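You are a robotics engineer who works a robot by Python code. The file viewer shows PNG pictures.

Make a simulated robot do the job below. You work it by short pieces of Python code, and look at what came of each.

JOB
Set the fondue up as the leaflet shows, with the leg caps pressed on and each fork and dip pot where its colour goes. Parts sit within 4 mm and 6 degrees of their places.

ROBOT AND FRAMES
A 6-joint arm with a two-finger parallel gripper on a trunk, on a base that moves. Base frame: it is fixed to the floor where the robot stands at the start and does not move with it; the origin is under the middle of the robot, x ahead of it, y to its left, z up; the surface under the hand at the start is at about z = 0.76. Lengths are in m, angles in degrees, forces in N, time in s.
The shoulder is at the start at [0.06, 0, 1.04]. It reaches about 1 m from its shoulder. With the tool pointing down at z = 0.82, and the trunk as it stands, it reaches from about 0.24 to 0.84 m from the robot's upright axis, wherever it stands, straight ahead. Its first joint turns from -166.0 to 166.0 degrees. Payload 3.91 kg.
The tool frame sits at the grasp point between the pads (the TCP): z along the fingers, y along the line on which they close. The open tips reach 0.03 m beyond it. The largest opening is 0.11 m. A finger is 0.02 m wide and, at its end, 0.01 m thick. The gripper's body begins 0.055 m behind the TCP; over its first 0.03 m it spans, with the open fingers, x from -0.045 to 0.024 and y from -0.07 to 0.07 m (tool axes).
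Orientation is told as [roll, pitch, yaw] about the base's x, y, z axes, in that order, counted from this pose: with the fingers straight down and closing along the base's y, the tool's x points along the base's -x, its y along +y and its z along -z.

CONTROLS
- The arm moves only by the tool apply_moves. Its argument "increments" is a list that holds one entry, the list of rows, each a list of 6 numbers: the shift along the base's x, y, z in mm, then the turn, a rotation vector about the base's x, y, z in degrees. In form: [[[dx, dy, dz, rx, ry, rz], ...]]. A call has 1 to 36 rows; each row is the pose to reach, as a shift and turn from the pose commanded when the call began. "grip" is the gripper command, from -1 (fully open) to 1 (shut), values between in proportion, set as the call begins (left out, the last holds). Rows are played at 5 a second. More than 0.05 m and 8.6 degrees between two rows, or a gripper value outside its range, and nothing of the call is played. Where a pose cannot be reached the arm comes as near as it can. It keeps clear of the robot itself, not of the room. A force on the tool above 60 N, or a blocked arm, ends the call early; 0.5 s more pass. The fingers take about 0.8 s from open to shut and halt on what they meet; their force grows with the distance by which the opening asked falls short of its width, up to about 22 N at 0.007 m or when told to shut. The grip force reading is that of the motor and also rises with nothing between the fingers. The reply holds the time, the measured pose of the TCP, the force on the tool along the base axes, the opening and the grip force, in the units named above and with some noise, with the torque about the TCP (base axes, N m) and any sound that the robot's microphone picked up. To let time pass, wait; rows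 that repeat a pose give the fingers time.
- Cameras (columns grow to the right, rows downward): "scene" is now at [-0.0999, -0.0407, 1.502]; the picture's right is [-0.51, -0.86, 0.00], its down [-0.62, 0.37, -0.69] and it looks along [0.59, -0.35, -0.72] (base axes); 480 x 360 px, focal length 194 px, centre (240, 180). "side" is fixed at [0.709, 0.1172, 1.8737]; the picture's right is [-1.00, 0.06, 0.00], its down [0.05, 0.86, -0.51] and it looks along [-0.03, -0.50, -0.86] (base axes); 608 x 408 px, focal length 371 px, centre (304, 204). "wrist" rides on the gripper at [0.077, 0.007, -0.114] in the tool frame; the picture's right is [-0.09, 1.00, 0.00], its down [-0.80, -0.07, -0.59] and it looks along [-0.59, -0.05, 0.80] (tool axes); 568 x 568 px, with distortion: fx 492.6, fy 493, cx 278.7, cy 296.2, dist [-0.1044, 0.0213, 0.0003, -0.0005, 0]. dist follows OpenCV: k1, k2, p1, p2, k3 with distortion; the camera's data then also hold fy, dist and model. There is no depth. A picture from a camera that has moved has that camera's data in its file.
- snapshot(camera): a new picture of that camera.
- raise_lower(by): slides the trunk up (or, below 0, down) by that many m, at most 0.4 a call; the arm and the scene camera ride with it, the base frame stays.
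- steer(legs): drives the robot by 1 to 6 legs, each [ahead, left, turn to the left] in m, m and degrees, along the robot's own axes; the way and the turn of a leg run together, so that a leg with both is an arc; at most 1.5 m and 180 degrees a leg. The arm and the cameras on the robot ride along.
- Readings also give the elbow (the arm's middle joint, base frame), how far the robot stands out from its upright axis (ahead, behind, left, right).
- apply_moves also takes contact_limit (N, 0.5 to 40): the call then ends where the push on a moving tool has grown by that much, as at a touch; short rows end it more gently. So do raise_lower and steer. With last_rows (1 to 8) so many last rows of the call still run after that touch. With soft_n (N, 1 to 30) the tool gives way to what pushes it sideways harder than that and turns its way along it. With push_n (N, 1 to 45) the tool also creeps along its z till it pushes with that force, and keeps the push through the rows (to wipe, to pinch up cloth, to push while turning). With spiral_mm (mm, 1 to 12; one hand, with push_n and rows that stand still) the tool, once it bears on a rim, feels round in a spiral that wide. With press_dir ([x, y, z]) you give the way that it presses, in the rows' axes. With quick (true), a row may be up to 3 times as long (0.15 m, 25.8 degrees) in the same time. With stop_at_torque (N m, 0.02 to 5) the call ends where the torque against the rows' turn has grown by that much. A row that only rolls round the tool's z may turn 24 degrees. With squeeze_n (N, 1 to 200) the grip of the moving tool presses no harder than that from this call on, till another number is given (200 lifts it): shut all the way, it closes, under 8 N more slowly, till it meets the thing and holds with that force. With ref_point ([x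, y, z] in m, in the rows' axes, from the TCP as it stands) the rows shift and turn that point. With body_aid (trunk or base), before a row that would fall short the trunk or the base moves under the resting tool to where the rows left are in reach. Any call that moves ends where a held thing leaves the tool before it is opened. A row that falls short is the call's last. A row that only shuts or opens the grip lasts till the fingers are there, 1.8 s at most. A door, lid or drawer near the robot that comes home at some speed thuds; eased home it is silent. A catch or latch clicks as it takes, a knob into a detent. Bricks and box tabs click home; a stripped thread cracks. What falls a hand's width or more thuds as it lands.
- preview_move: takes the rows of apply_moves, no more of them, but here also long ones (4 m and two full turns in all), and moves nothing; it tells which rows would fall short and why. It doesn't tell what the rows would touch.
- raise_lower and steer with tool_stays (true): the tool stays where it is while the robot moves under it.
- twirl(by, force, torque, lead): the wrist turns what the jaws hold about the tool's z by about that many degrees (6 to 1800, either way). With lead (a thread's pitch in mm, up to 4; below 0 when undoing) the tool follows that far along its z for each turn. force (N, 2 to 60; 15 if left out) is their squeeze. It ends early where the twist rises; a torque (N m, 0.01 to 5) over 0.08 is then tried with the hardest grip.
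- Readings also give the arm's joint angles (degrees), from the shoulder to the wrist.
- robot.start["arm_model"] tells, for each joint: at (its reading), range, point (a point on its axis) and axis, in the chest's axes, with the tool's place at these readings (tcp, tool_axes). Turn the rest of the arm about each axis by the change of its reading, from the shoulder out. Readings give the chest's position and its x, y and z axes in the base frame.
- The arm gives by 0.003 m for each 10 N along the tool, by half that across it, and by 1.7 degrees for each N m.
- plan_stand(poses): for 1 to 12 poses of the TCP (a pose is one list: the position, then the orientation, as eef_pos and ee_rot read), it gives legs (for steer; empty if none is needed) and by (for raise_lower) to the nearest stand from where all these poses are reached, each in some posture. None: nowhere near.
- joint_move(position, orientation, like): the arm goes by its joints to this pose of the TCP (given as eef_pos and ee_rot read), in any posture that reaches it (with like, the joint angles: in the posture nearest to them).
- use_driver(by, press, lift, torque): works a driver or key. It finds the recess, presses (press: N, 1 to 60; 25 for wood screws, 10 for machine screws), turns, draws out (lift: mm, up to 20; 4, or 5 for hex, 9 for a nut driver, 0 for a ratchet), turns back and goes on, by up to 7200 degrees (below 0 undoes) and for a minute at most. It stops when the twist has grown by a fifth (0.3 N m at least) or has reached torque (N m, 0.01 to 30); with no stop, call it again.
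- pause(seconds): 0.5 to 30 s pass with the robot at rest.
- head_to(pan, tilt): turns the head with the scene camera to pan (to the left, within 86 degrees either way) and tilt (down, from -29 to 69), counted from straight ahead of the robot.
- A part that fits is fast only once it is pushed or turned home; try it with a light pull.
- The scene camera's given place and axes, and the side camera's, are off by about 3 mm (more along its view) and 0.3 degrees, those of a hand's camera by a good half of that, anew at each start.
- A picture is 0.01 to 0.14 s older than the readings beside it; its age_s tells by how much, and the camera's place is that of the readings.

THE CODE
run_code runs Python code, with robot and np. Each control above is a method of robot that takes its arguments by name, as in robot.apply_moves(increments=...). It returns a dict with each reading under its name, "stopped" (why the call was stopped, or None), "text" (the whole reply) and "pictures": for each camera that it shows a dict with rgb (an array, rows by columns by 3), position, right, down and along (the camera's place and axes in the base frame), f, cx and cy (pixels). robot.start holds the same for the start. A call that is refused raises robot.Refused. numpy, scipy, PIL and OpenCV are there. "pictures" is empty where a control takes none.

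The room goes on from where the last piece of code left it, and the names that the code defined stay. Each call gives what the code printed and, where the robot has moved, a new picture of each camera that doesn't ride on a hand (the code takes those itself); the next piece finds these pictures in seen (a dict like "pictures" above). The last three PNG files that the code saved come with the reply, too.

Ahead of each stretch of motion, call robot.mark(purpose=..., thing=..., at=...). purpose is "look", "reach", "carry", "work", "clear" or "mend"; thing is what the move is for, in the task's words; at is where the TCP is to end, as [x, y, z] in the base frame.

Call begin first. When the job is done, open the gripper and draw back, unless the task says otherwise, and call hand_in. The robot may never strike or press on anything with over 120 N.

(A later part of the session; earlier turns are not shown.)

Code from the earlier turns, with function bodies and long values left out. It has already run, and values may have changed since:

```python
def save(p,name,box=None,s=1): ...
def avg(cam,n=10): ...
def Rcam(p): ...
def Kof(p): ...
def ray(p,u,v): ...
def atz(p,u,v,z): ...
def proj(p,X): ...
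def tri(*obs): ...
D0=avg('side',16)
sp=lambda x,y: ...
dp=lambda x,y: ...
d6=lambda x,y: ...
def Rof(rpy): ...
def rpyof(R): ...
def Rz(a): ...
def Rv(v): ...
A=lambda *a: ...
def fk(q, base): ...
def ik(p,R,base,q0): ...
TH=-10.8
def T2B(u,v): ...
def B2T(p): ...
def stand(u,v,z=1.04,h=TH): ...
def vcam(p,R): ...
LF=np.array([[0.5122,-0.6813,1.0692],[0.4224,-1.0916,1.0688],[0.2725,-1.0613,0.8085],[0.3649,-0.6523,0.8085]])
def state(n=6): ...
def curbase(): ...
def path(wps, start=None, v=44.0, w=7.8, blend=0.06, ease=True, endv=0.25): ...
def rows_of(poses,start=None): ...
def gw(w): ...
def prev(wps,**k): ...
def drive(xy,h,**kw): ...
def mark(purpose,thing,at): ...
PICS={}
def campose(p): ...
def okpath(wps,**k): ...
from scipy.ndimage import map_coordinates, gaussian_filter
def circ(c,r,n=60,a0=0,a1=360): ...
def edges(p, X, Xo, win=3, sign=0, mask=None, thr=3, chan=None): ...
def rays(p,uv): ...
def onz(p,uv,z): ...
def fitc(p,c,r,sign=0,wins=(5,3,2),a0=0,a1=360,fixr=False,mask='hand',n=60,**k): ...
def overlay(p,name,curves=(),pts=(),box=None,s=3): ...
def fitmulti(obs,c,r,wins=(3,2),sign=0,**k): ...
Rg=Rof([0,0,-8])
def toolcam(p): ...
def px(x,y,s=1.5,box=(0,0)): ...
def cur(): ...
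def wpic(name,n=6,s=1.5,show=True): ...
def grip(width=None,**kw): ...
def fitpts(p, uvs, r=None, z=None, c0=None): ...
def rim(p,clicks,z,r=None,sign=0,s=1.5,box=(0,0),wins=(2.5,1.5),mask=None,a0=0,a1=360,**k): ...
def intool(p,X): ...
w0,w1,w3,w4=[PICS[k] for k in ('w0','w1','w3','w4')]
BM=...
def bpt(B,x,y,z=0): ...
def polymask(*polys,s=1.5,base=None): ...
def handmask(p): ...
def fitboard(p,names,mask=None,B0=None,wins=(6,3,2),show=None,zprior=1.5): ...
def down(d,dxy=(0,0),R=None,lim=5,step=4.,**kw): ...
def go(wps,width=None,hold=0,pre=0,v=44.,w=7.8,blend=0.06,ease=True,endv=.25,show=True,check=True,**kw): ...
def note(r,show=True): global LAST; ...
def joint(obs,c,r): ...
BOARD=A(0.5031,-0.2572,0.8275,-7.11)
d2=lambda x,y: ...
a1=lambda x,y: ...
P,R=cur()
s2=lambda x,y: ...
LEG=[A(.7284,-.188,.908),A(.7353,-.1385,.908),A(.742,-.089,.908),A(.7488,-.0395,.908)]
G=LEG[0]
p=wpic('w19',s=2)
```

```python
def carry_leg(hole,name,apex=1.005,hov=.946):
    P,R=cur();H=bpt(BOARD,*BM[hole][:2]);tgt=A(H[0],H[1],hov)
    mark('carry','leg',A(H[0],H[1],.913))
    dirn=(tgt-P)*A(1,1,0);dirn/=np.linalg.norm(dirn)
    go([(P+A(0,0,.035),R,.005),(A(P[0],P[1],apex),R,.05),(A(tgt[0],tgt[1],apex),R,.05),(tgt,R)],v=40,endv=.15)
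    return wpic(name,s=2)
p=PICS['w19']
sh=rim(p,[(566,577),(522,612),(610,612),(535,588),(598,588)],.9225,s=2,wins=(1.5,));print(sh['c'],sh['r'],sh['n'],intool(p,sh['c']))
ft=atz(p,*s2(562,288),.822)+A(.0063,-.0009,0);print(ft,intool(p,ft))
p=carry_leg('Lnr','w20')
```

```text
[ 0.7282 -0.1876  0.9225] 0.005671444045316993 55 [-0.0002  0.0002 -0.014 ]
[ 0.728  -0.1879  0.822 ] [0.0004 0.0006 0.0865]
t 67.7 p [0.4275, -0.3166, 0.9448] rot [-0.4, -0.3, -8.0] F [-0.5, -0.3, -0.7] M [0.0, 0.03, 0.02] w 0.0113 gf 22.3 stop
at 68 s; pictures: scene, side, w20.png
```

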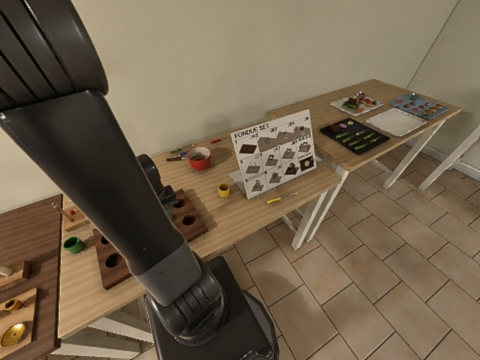

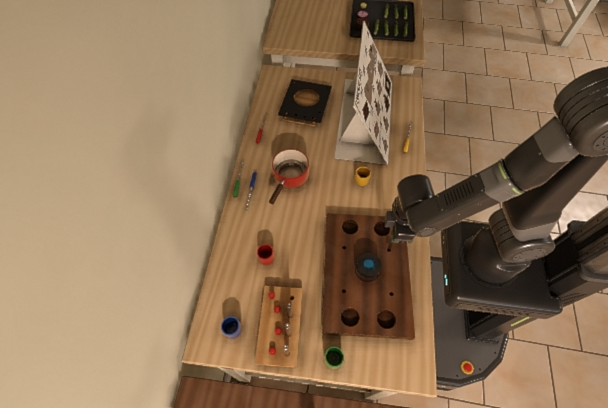

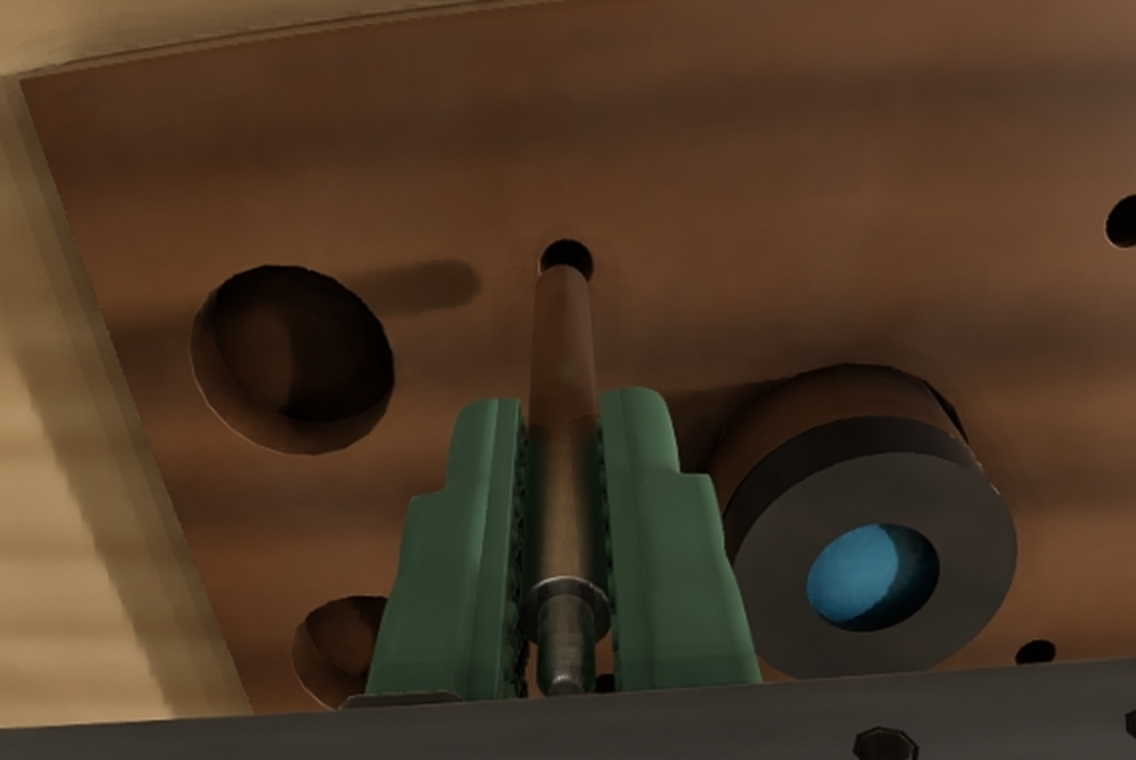

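```python
def gam(p,g=.55):
    q=dict(p);q['rgb']=(np.clip(p['rgb']/255.,0,1)**g*255).astype(np.uint8);return q
p=PICS['w20']
LM=polymask([(530,268),(595,268),(600,420),(525,420)],s=2)
B=fitboard(p,['Lnr','Dnr','Dfr','Lnl','Lfl'],LM)
P,R=p['tcp'];H=bpt(B,*BM['Lnr'][:2]);print(H,intool(p,H))
cs=[circ(H,.0063,40)]
for L in (.098,.102,.106):
    n=atz(p,*s2(563,265),P[2]-L);c=n+.006*A(.99,-.14,0);print(L,c,intool(p,c),(H-c))
for v in (300,340,380):
    row=p['rgb'][int(v/2),255:310].astype(float);print(v,np.round(np.linalg.norm(np.diff(row,axis=0),axis=1)).astype(int).tolist())
overlay(gam(p),'a.png',curves=cs,box=(250,105,315,210),s=10)
```

```text
board [ 0.5031 -0.2574  0.8258 -7.124 ] sd 0.096 {'Lnr': 16, 'Dnr': 77, 'Dfr': 29, 'Lnl': 13, 'Lfl': 13}
[ 0.4278 -0.316   0.8258] [0.0008 0.0011 0.1192]
0.098 [ 0.4266 -0.3159  0.847 ] [0.0018 0.0009 0.098 ] [ 0.0012 -0.0001 -0.0212]
0.102 [ 0.4279 -0.3162  0.843 ] [0.0005 0.0008 0.102 ] [-0.0001  0.0002 -0.0172]
0.106 [ 0.4292 -0.3165  0.839 ] [-0.0007  0.0007  0.106 ] [-0.0014  0.0005 -0.0132]
300 [1, 2, 1, 1, 1, 1, 0, 0, 0, 0, 1, 15, 6, 1, 1, 0, 0, 2, 2, 2, 1, 1, 0, 2, 1, 1, 5, 6, 8, 3, 6, 5, 4, 2, 2, 1, 2, 1, 3, 13, 2, 1, 2, 0, 2, 1, 0, 1, 3, 1, 0, 1, 0, 2]
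340 [1, 1, 0, 0, 2, 2, 2, 2, 1, 1, 13, 2, 1, 1, 0, 0, 2, 0, 0, 1, 1, 1, 1, 1, 1, 2, 3, 5, 2, 2, 4, 2, 3, 4, 3, 5, 6, 1, 2, 0, 13, 8, 1, 1, 2, 1, 2, 1, 0, 1, 0, 1, 2, 2]
380 [1, 0, 2, 2, 0, 1, 1, 1, 1, 21, 6, 1, 2, 1, 2, 0, 1, 1, 1, 0, 1, 0, 2, 0, 3, 2, 2, 2, 0, 2, 2, 2, 1, 2, 2, 2, 3, 2, 4, 11, 6, 7, 9, 3, 1, 1, 1, 1, 1, 1, 0, 1, 1, 2]
at 68 s; pictures: a.png
```

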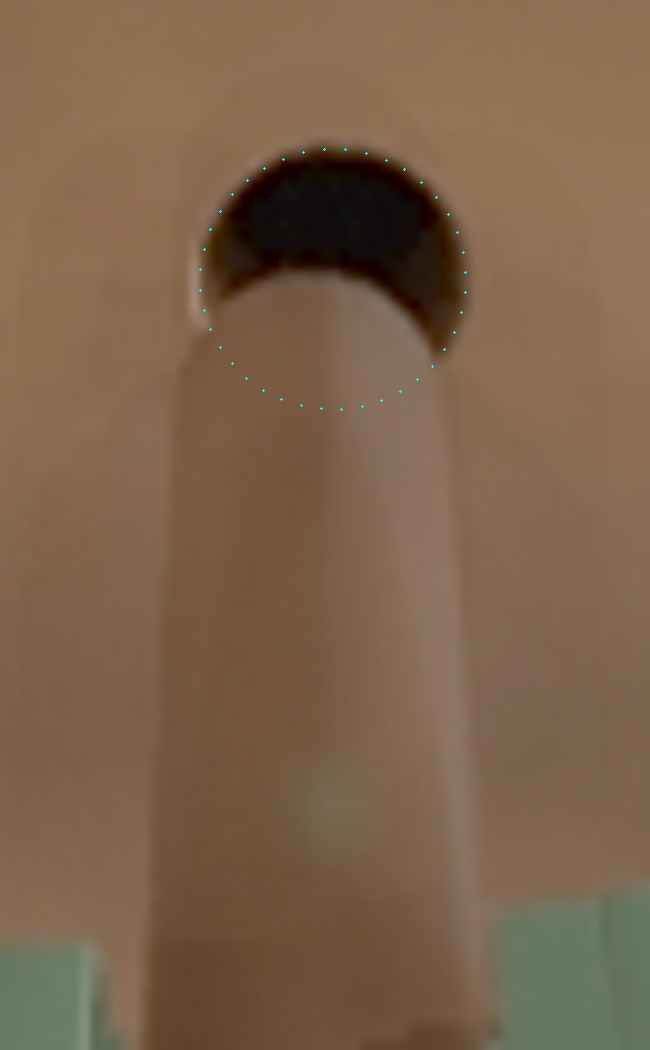

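```python
down(.042,(0,.0005),lim=6,step=3.5)
p=wpic('w21',s=2);print(cur()[0])
```

```text
t 70.6 p [0.4286, -0.3157, 0.9105] rot [-0.4, 0.0, -8.0] F [-1.3, -1.0, 1.0] M [0.02, 0.12, -0.03] w 0.0113 gf 21.9 stop stopped in row 12: the force on the tool changed by as much as was ask
[ 0.4285 -0.3148  0.9106]
at 71 s; pictures: scene, side, w21.png
```

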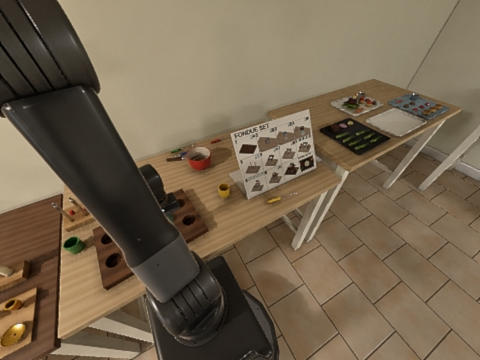

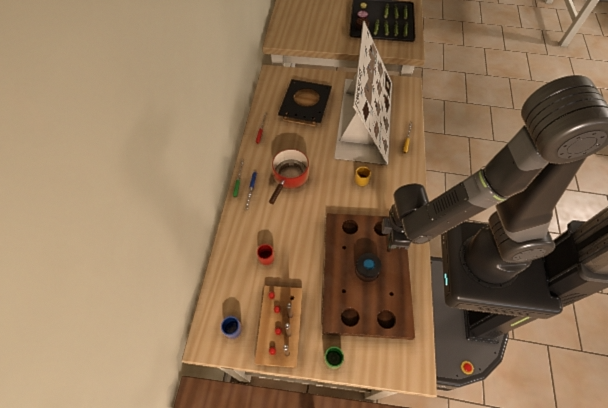

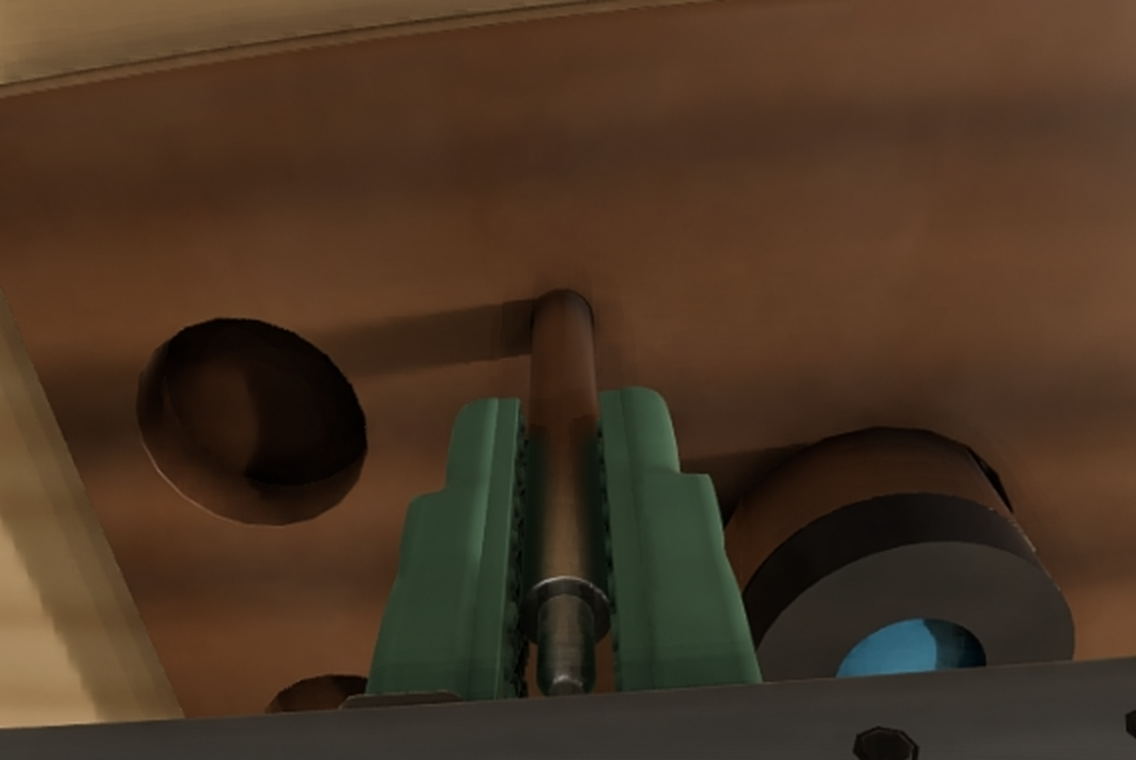

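```python
def next_leg(i):
    P,R=cur();G=LEG[i]
    mark('clear','leg',A(P[0],P[1],1.0));grip(.03)
    mark('reach','leg',G)
    go([(A(P[0],P[1],.972),R,.005),(A(P[0],P[1],1.01),Rg,.04),(A(G[0],G[1],1.01),Rg,.04),(A(G[0],G[1],.965),Rg,.005),(G,Rg)],v=40,endv=.15)
    r=grip();assert .009<r['width']<.014
    return wpic('g',show=False)
def leg_in_hand(p):
    sh=rim(p,[(566,577),(522,612),(610,612),(535,588),(598,588)],.9225,s=2,wins=(4,1.5));print('shoulder',sh['c'],sh['r'],sh['n'],intool(p,sh['c']))
g2=next_leg(1);leg_in_hand(g2)
p=carry_leg('Lnl','w22')
B=fitboard(p,['Lnl','Dnl','Dfl','Lnr'][:3],LM)
H=bpt(B,*BM['Lnl'][:2]);print(H,intool(p,H))
overlay(gam(p),'a.png',curves=[circ(H,.0063,40)],box=(250,105,315,170),s=10)
```

```text
t 71.2 p [0.4291, -0.3159, 0.9102] rot [0.0, -0.3, -8.0] F [0.2, 0.9, -0.2] M [-0.03, 0.0, -0.02] w 0.0302 gf 0.0 stop 
    ['mean force: [-0.17, 0.12, 0.29]']
t 75.7 p [0.735, -0.1397, 0.9085] rot [-0.2, 0.2, -8.0] F [0.0, -0.3, -0.2] M [0.0, -0.01, -0.01] w 0.0302 gf 0.1 stop 
t 76.5 p [0.7354, -0.1398, 0.9086] rot [-0.2, 0.2, -8.0] F [-0.4, -0.3, 0.8] M [0.01, -0.02, 0.01] w 0.0112 gf 21.7 stop 
    ['mean force: [-0.03, -0.13, 0.01]']
shoulder [ 0.7355 -0.1396  0.9225] 0.00591795519107257 72 [-0.0007 -0.0001 -0.0145]
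t 80.6 p [0.4446, -0.1807, 0.9465] rot [-0.2, 0.2, -8.0] F [0.5, -0.1, -0.3] M [0.03, 0.03, -0.01] w 0.0112 gf 21.7 stop 
board [ 0.5022 -0.2563  0.8265 -7.284 ] sd 0.082 {'Lnl': 15, 'Dnl': 76, 'Dfl': 41}
[ 0.4438 -0.1808  0.8265] [ 0.0005 -0.0001  0.1195]
at 81 s; pictures: scene, side, w22.png, a.png
```

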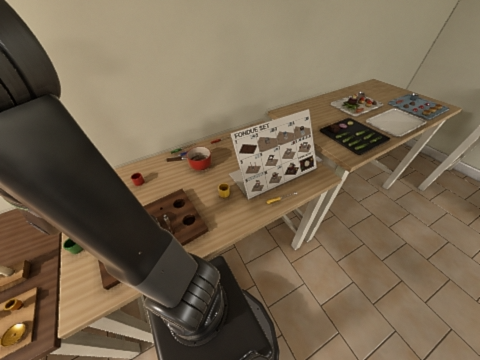

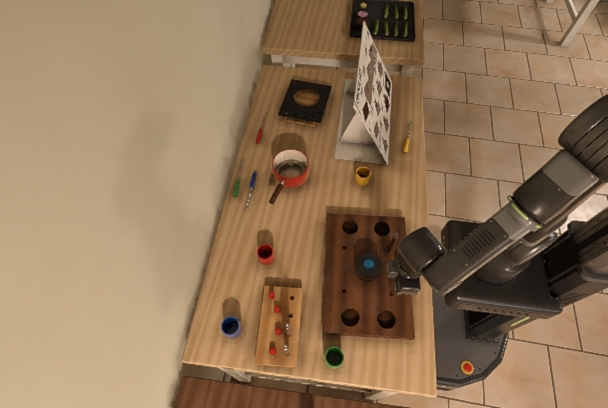

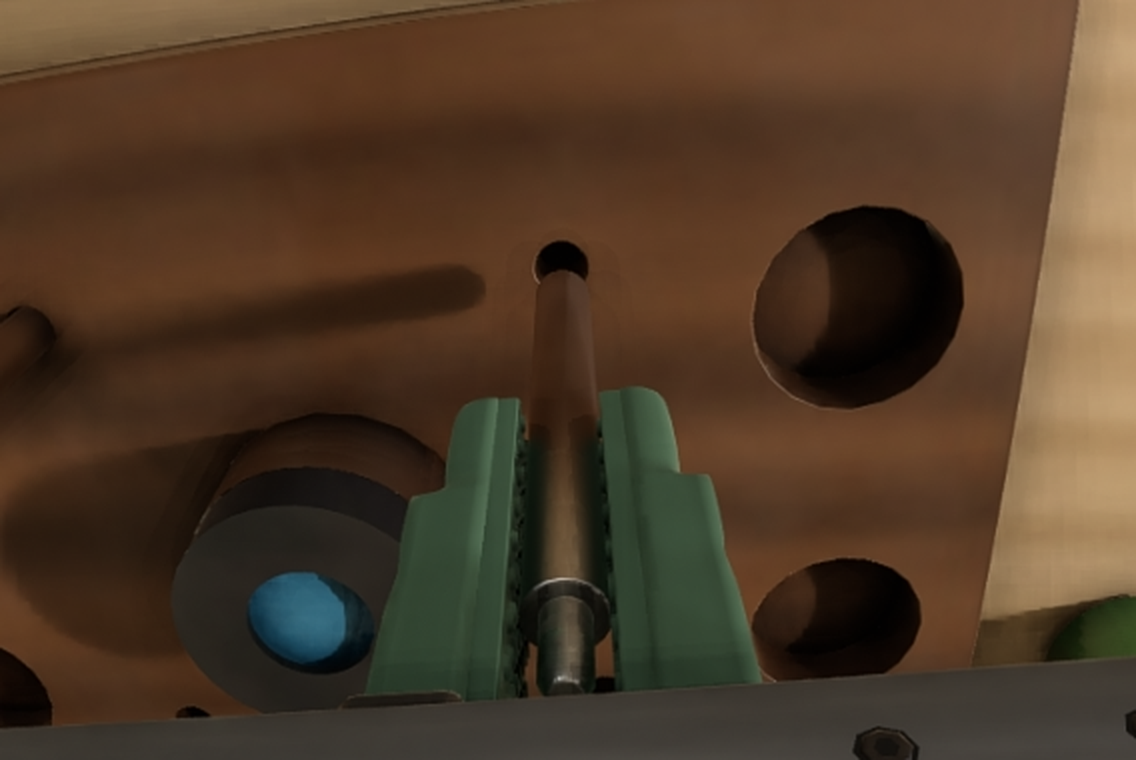

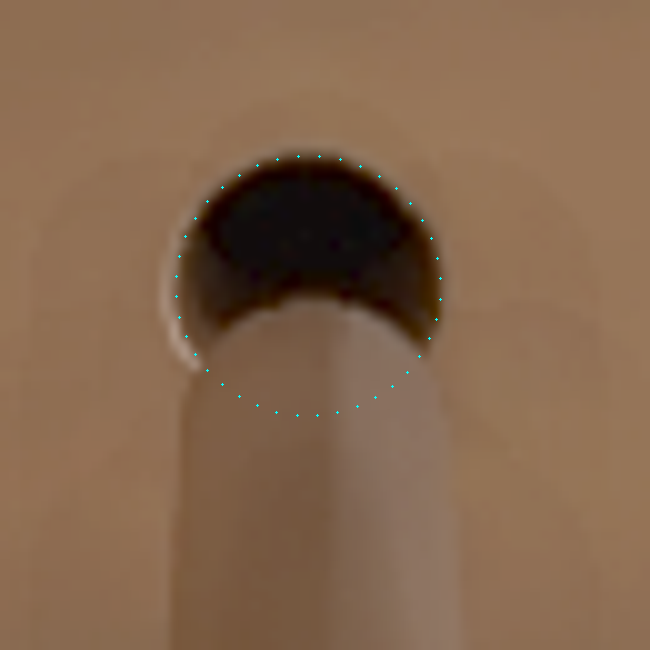

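```python
def foot(p,H,L=.102):
    P,R=p['tcp'];col=p['rgb'][105:165,278:284].astype(float).mean((1,2));i=np.argmax(np.diff(gaussian_filter(col,.7)));v=105+i+.5
    n=atz(p,280.8,v,P[2]-L);c=n+.006*A(.99,-.14,0)
    f=fitc(p,c,.006,sign=-1,wins=(1.5,),a0=172-45,a1=172+45,fixr=True,mask=None,n=24)
    T=intool(p,f['c'] if f else c);T2=A(T[0],.0005,T[2]);c2=P+R@T2
    print('foot v',v,'tool',intool(p,c),T,'corr',(H-c2)[:2]*1000);return (H-c2)[:2]
foot(PICS['w20'],A(0.4278,-0.316,0.8258))
d=foot(p,H);assert np.linalg.norm(d)<.003
down(.043,d,lim=6,step=3.5)
print(cur()[0])
```

```text
foot v 131.5 tool [0.0009 0.0006 0.102 ] [ 0.0008 -0.0001  0.102 ] corr [0.1692 0.4808]
foot v 134.5 tool [-0.0005  0.0005  0.102 ] [-0.0005 -0.      0.102 ] corr [-1.0755 -0.4917]
t 83.6 p [0.4422, -0.1811, 0.9112] rot [-0.1, 0.1, -8.0] F [0.5, 0.7, 2.3] M [0.05, -0.01, 0.03] w 0.0112 gf 21.5 stop stopped in row 13: the force on the tool changed by as much as was ask
[ 0.4434 -0.1816  0.9108]
at 84 s; pictures: scene, side
```

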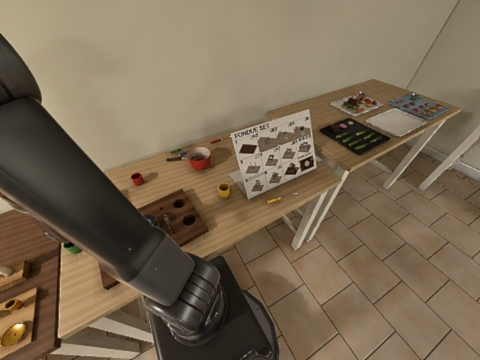

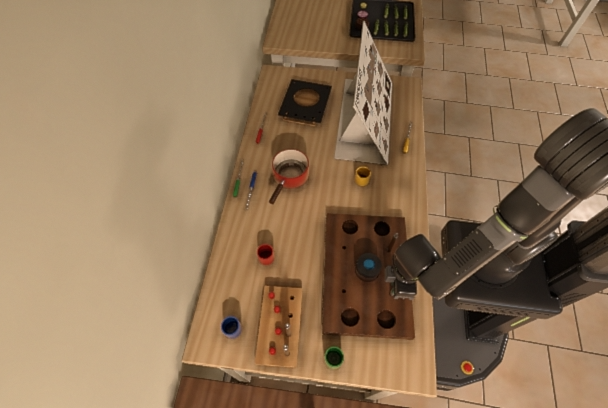

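```python
g3=next_leg(2);leg_in_hand(g3)
p=carry_leg('Lfr','w23',apex=.985)
B=fitboard(p,['Lfr','Dfr','Dnr','Lfl'],LM)
H=bpt(B,*BM['Lfr'][:2]);print(H,intool(p,H))
d=foot(p,H);assert np.linalg.norm(d)<.0035
down(.043,d,lim=6,step=3.5)
print(cur()[0])
```

```text
t 84.4 p [0.4427, -0.1807, 0.9108] rot [-0.2, 0.2, -8.0] F [-0.4, -0.3, 1.0] M [-0.02, -0.03, 0.0] w 0.0302 gf 0.0 stop 
    ['mean force: [0.09, 0.05, 0.78]']
t 88.5 p [0.7418, -0.0897, 0.9069] rot [-0.1, 0.0, -7.9] F [-0.1, 1.2, -0.1] M [-0.01, 0.0, 0.03] w 0.0302 gf 0.0 stop 
t 89.3 p [0.7423, -0.0897, 0.9069] rot [-0.1, 0.1, -7.9] F [0.9, 0.8, 0.2] M [0.04, 0.01, -0.02] w 0.0113 gf 22.4 stop 
    ['mean force: [-0.16, 0.29, -0.08]']
shoulder [ 0.7421 -0.0893  0.9225] 0.005949590928474643 61 [ 0.0004  0.     -0.0153]
t 93.0 p [0.5617, -0.3315, 0.9457] rot [-0.1, 0.0, -7.9] F [0.4, 0.3, -1.0] M [0.02, -0.02, 0.0] w 0.0113 gf 22.4 stop 
board [ 0.5047 -0.2569  0.8268 -7.1603] sd 0.097 {'Lfr': 13, 'Dfr': 77, 'Lfl': 17}
[ 0.5633 -0.3323  0.8268] [-0.0007 -0.0003  0.1191]
foot v 131.5 tool [0.0009 0.0006 0.102 ] [ 0.0009 -0.0002  0.102 ] corr [ 1.4932 -1.0362]
t 95.0 p [0.5635, -0.3335, 0.9292] rot [-0.1, 0.1, -7.9] F [0.4, 0.4, -0.5] M [-0.01, 0.01, 0.0] w 0.0113 gf 21.5 stop stopped in row 7: the force on the tool changed by as much as was aske
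[ 0.5627 -0.3343  0.9294]
at 95 s; pictures: scene, side, w23.png
```

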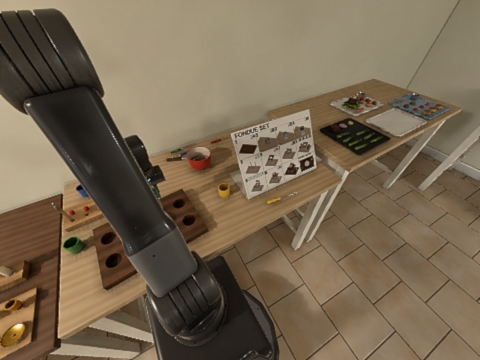

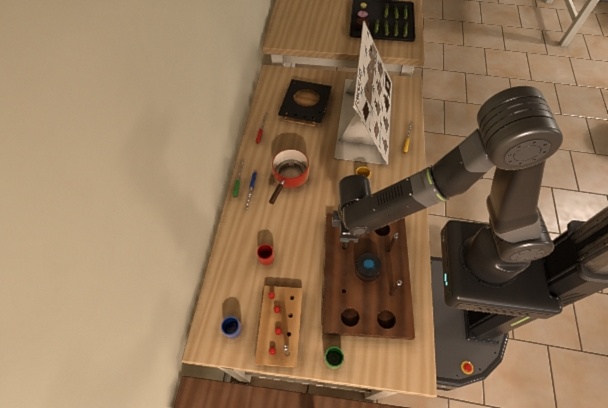

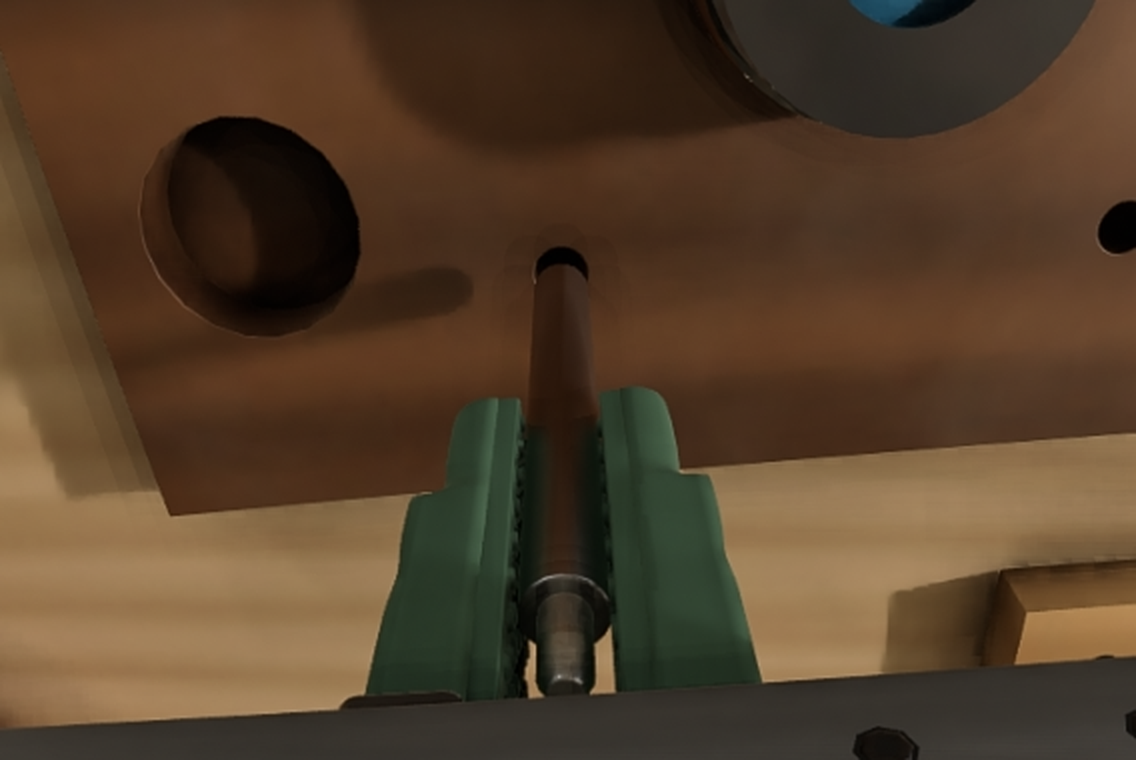

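```python
p=wpic('w24',show=False)
B=fitboard(p,['Dfr','Lfl'],LM);H=bpt(B,*BM['Lfr'][:2]);print(H,intool(p,H))
overlay(gam(p),'a.png',curves=[circ(H,.0063,40)],box=(250,110,315,175),s=10)
```

```text
board [ 0.5039 -0.2571  0.8263 -7.11  ] sd 0.109 {'Dfr': 77}
[ 0.5625 -0.3324  0.8263] [0.0002 0.0019 0.1031]
at 95 s; pictures: a.png
```

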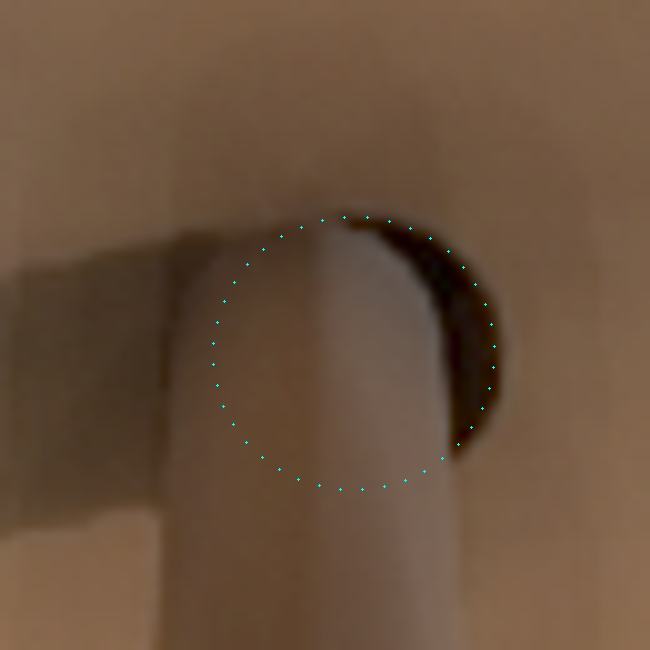

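```python
mark('work','leg',[H[0],H[1],.910])
rows=[[.2,1.3,.5,0,0,0],[.3,2.1,.3,0,0,0]]+[[.3,2.1,-z,0,0,0] for z in (1,3.5,7,10.5,14,17.5,21,24)]
note(robot.apply_moves(increments=[rows],contact_limit=6))
print(cur()[0])
```

```text
t 97.6 p [0.5641, -0.3313, 0.9093] rot [-0.6, 0.1, -8.0] F [-0.8, -1.5, -1.5] M [-0.13, 0.03, 0.0] w 0.0113 gf 21.6 stop stopped in row 10: the force on the tool changed by as much as was ask
[ 0.5643 -0.3306  0.9091]
at 98 s; pictures: scene, side
```

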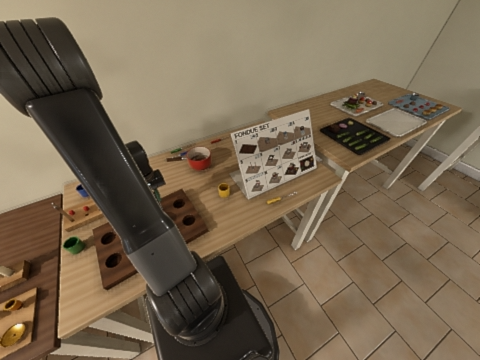

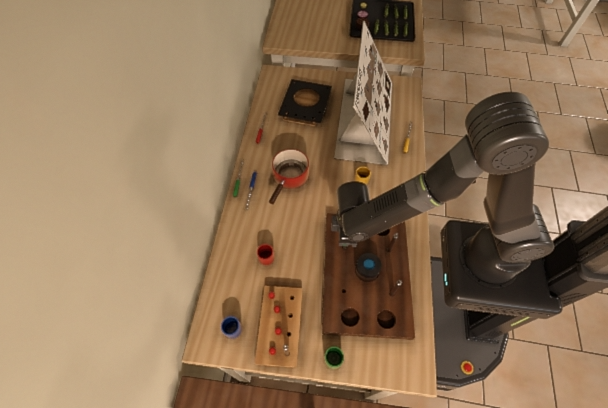

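```python
def foot(p,H,L=.102):
    P,R=p['tcp'];col=p['rgb'][105:165,278:284].astype(float).mean((1,2));i=np.argmax(np.diff(gaussian_filter(col,.7)));v=105+i+.5
    n=atz(p,280.8,v,P[2]-L);c=n+.006*A(.99,-.14,0)
    f=fitc(p,c,.006,sign=-1,wins=(1.5,),a0=172-45,a1=172+45,fixr=True,mask=None,n=24)
    T=intool(p,f['c'] if f else c);T2=A(T[0],.0001,T[2]);c2=P+R@T2
    print('foot v',v,'tool',intool(p,c),T,'corr',(H-c2)[:2]*1000);return (H-c2)[:2]
g4=next_leg(3);leg_in_hand(g4)
p=carry_leg('Lfl','w25',apex=.985)
B=fitboard(p,['Lfl','Dfl'],LM)
H=bpt(B,*BM['Lfl'][:2]);print(H,intool(p,H))
d=foot(p,H);assert np.linalg.norm(d)<.0035
down(.043,d*.8,lim=6,step=3.5)
print(cur()[0])
```

```text
t 98.3 p [0.5656, -0.331, 0.9104] rot [-0.3, -0.1, -7.9] F [0.3, -0.5, 0.5] M [-0.02, 0.0, 0.02] w 0.0303 gf 0.0 stop 
    ['mean force: [-0.69, -0.9, -0.28]']
t 103.0 p [0.7471, -0.0405, 0.9081] rot [0.1, 0.1, -8.0] F [-1.1, -0.7, 0.3] M [-0.01, -0.01, 0.01] w 0.0303 gf 0.1 stop 
t 103.8 p [0.7476, -0.0406, 0.9081] rot [0.0, 0.2, -8.0] F [0.7, -1.2, 1.6] M [-0.03, -0.02, 0.02] w 0.0113 gf 22.0 stop 
    ['mean force: [0.23, -0.09, -0.28]']
shoulder [ 0.7483 -0.0405  0.9225] 0.005931104937806425 68 [-0.0008 -0.0001 -0.014 ]
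t 106.6 p [0.5802, -0.1984, 0.9462] rot [0.2, 0.1, -7.9] F [0.1, -0.5, -0.1] M [-0.04, 0.01, -0.03] w 0.0113 gf 22.0 stop 
board [ 0.504  -0.2562  0.8269 -7.0785] sd 0.07 {'Lfl': 15, 'Dfl': 77}
[ 0.5793 -0.1976  0.8269] [0.0002 0.0004 0.1188]
foot v 134.5 tool [-0.0005  0.0005  0.102 ] [-0.0003  0.0001  0.102 ] corr [-0.4434  0.4345]
t 109.6 p [0.5785, -0.1982, 0.9109] rot [0.1, 0.0, -7.9] F [0.1, 0.0, -0.5] M [-0.03, 0.01, 0.02] w 0.0113 gf 22.1 stop stopped in row 13: the force on the tool changed by as much as was ask
[ 0.5787 -0.1975  0.9104]
at 110 s; pictures: scene, side, w25.png
```

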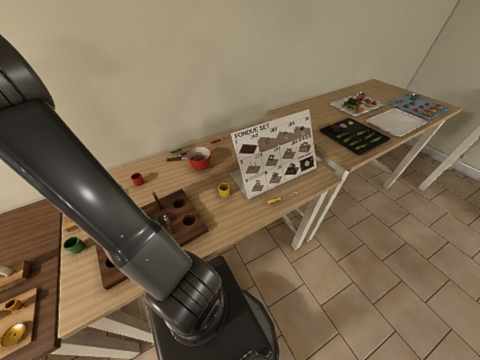

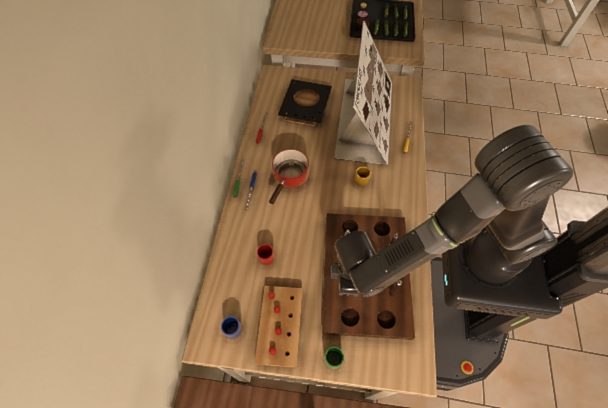

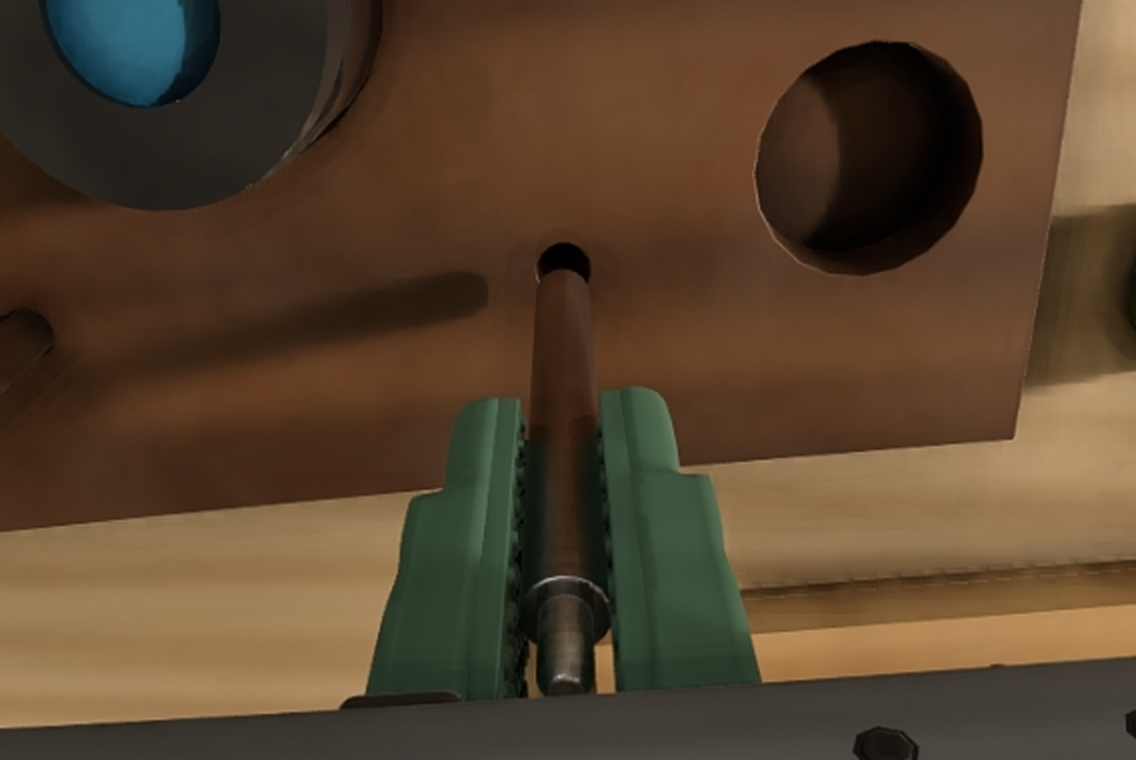

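```python
save(gam(D0,.6),'a.png',(270,70,340,135),14)
def segdist(a,b,c,d,n=30):
    X=np.linspace(a,b,n)[:,None];Y=np.linspace(c,d,n)[None];return np.linalg.norm(X-Y,axis=2).min()
for v in (-.55,-.62,-.68):
  for zs in (1.04,1.12):
    for G,yaw in [(A(.698,-.995,.845),72.4),(A(.66,-.893,.845),-17.6)]:
        q,e=ik(G,Rof([0,0,yaw]),stand(.135,v,zs),[10,50,0,60,0,70,-60]);P,R,J=fk(q,stand(.135,v,zs))
        ax=J[5]-J[4];print(v,zs,yaw,q.round(),round(e,2),'clear of forearm axis',round(segdist(J[5],J[5]-ax/np.linalg.norm(ax)*.36,LF[0],LF[1]),3))
```

```text
-0.55 1.04 72.4 [  19.   76.    0.   30.   -0.   74. -102.] 0.0 clear of forearm axis 0.058
-0.55 1.04 -17.6 [12. 64.  0. 56. -0. 60. -6.] 0.0 clear of forearm axis 0.085
-0.55 1.12 72.4 [  19.   82.    0.   29.   -0.   69. -102.] 0.0 clear of forearm axis 0.084
-0.55 1.12 -17.6 [12. 71.  0. 55. -0. 53. -6.] 0.0 clear of forearm axis 0.104
-0.62 1.04 72.4 [ 13.  72.   0.  39.  -0.  69. -96.] 0.0 clear of forearm axis 0.076
-0.62 1.04 -17.6 [ 6. 62.  0. 61. -0. 57.  1.] 0.0 clear of forearm axis 0.089
-0.62 1.12 72.4 [ 13.  79.   0.  38.  -0.  64. -96.] 0.0 clear of forearm axis 0.101
-0.62 1.12 -17.6 [ 6. 70.  0. 60. -0. 51.  1.] 0.0 clear of forearm axis 0.108
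-0.68 1.04 72.4 [  8.  69.   0.  44.  -0.  67. -92.] 0.0 clear of forearm axis 0.085
-0.68 1.04 -17.6 [ 1. 61.  0. 63. -0. 56.  6.] 0.0 clear of forearm axis 0.09
-0.68 1.12 72.4 [  8.  76.   0.  43.  -0.  61. -92.] 0.0 clear of forearm axis 0.11
-0.68 1.12 -17.6 [ 1. 69.  0. 62. -0. 49.  6.] 0.0 clear of forearm axis 0.109
at 110 s; pictures: a.png
```

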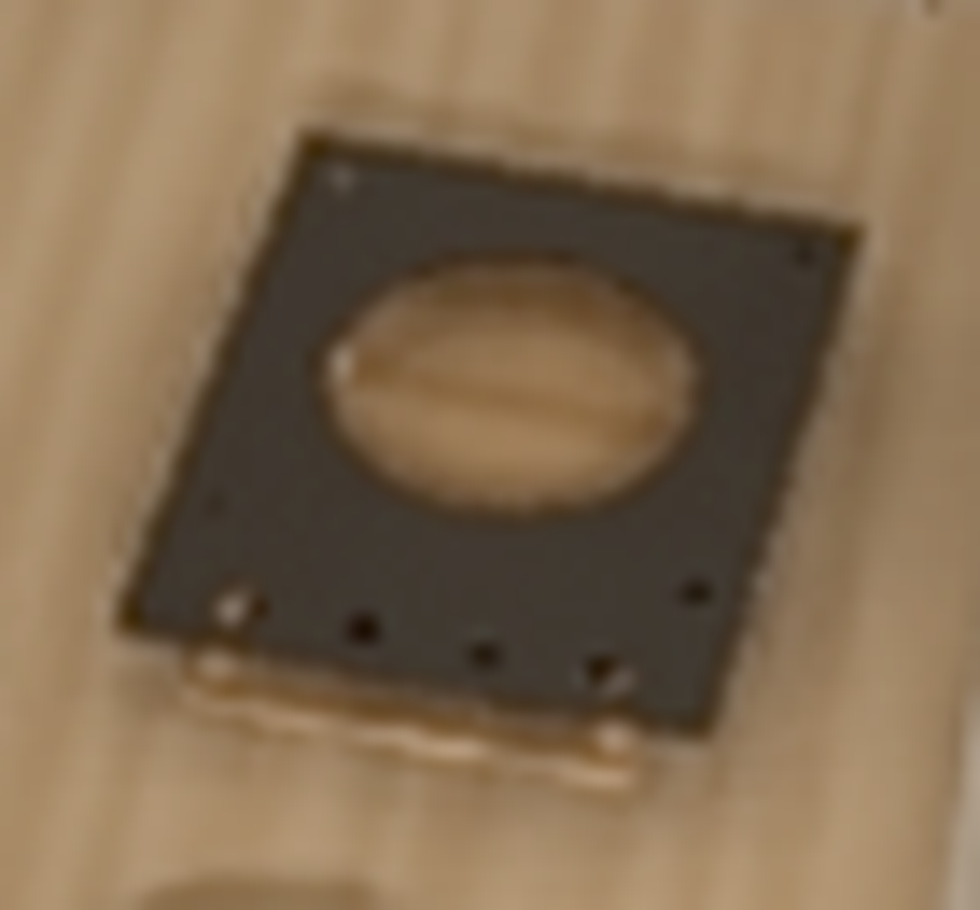

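```python
P,R=cur()
mark('clear','leg',A(P[0],P[1],1.0));grip(.03)
mark('reach','top plate',[.698,-.995,.85])
go([(A(P[0],P[1],.972),R,.005),(A(P[0],P[1],1.03),Rg,.05),(np.r_[T2B(.80,-.07),1.05],Rof([0,0,-8]))],v=42,endv=.5)
note(robot.raise_lower(by=0.08))
drive(T2B(.135,-.67),TH)
p=wpic('w26',s=2)
```

```text
t 110.4 p [0.5783, -0.1982, 0.9105] rot [0.0, 0.0, -7.9] F [0.2, -0.5, -0.6] M [-0.03, -0.02, -0.01] w 0.03 gf 0.1 stop 
    ['mean force: [0.14, -0.14, -0.32]']
t 113.1 p [0.7717, -0.2199, 1.0492] rot [0.0, 0.1, -7.9] F [-0.8, -1.2, 0.4] M [0.01, 0.04, 0.03] w 0.03 gf 0.1 stop 
t 114.6 p [0.7725, -0.2199, 1.129] rot [0.0, 0.0, -7.9] F [-0.2, -0.2, 0.6] M [0.03, 0.0, -0.03] w 0.03 gf 0.1 stop 
t 117.4 p [0.6873, -0.6669, 1.1301] rot [-0.1, 0.0, -8.3] F [-0.7, 0.7, -1.0] M [0.02, 0.02, 0.01] w 0.03 gf 0.0 stop 
[0.0068, -0.6831, -11.3]
at 117 s; pictures: scene, side, w26.png
```

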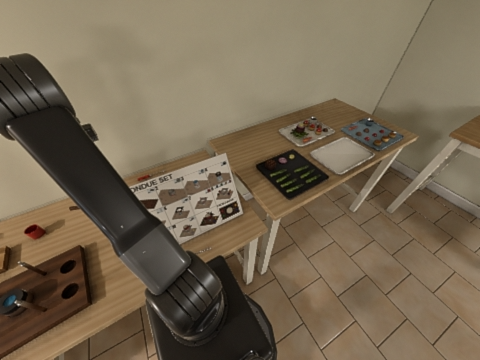

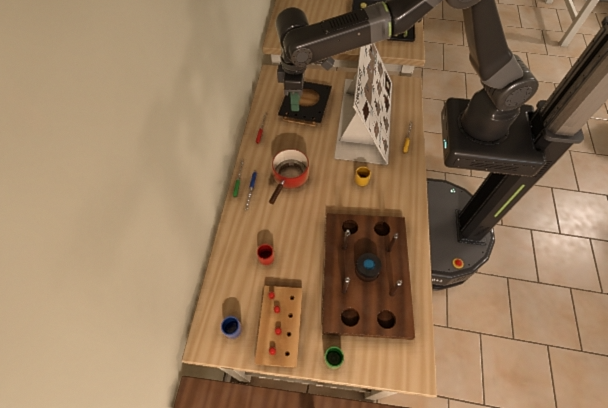

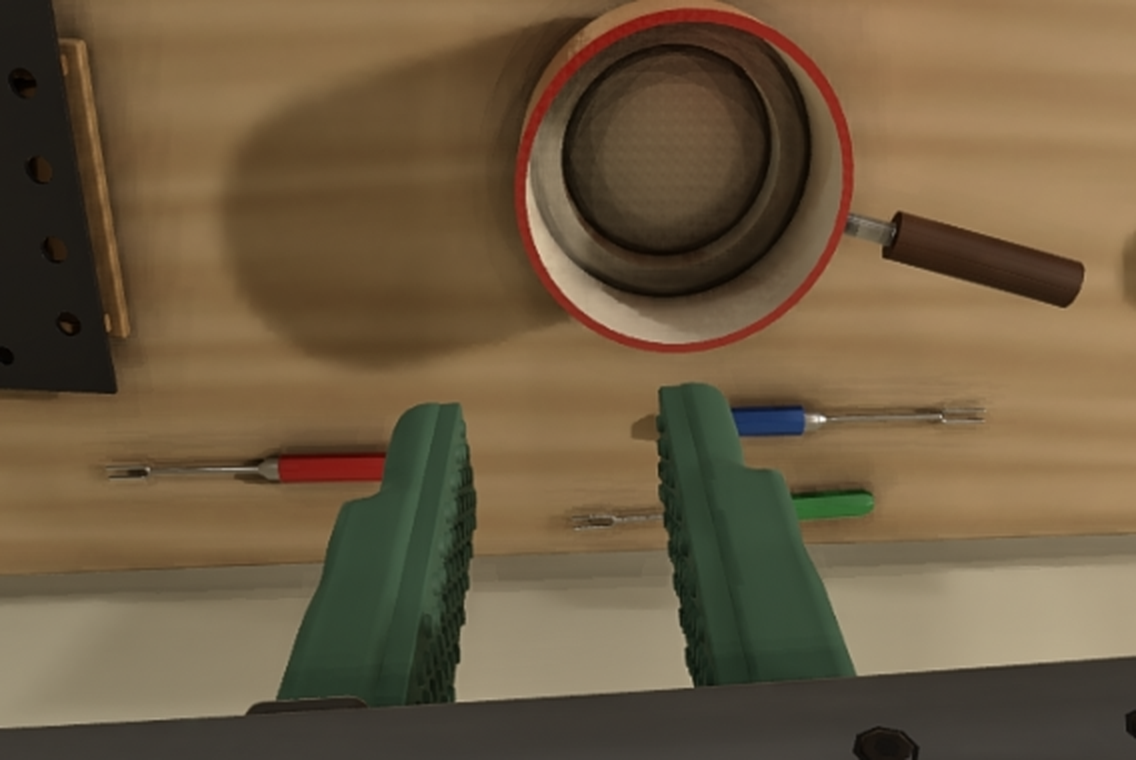

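```python
mark('reach','top plate',[.698,-.995,.85])
go([(A(.66,-.93,1.12),Rof([0,0,52])),(A(.655,-1.035,1.04),Rof([0,0,72]))],width=.11,blend=.08)
p=wpic('w27',n=12,s=2,show=False);save(gam(p,.7),'w27.png',(0,0,568,380),2.5)
```

```text
t 121.4 p [0.6538, -1.0358, 1.0404] rot [0.3, -0.1, 71.9] F [0.0, -0.2, -0.4] M [0.03, 0.0, 0.0] w 0.1098 gf 0.1 stop
at 121 s; pictures: scene, side, w27.png
```

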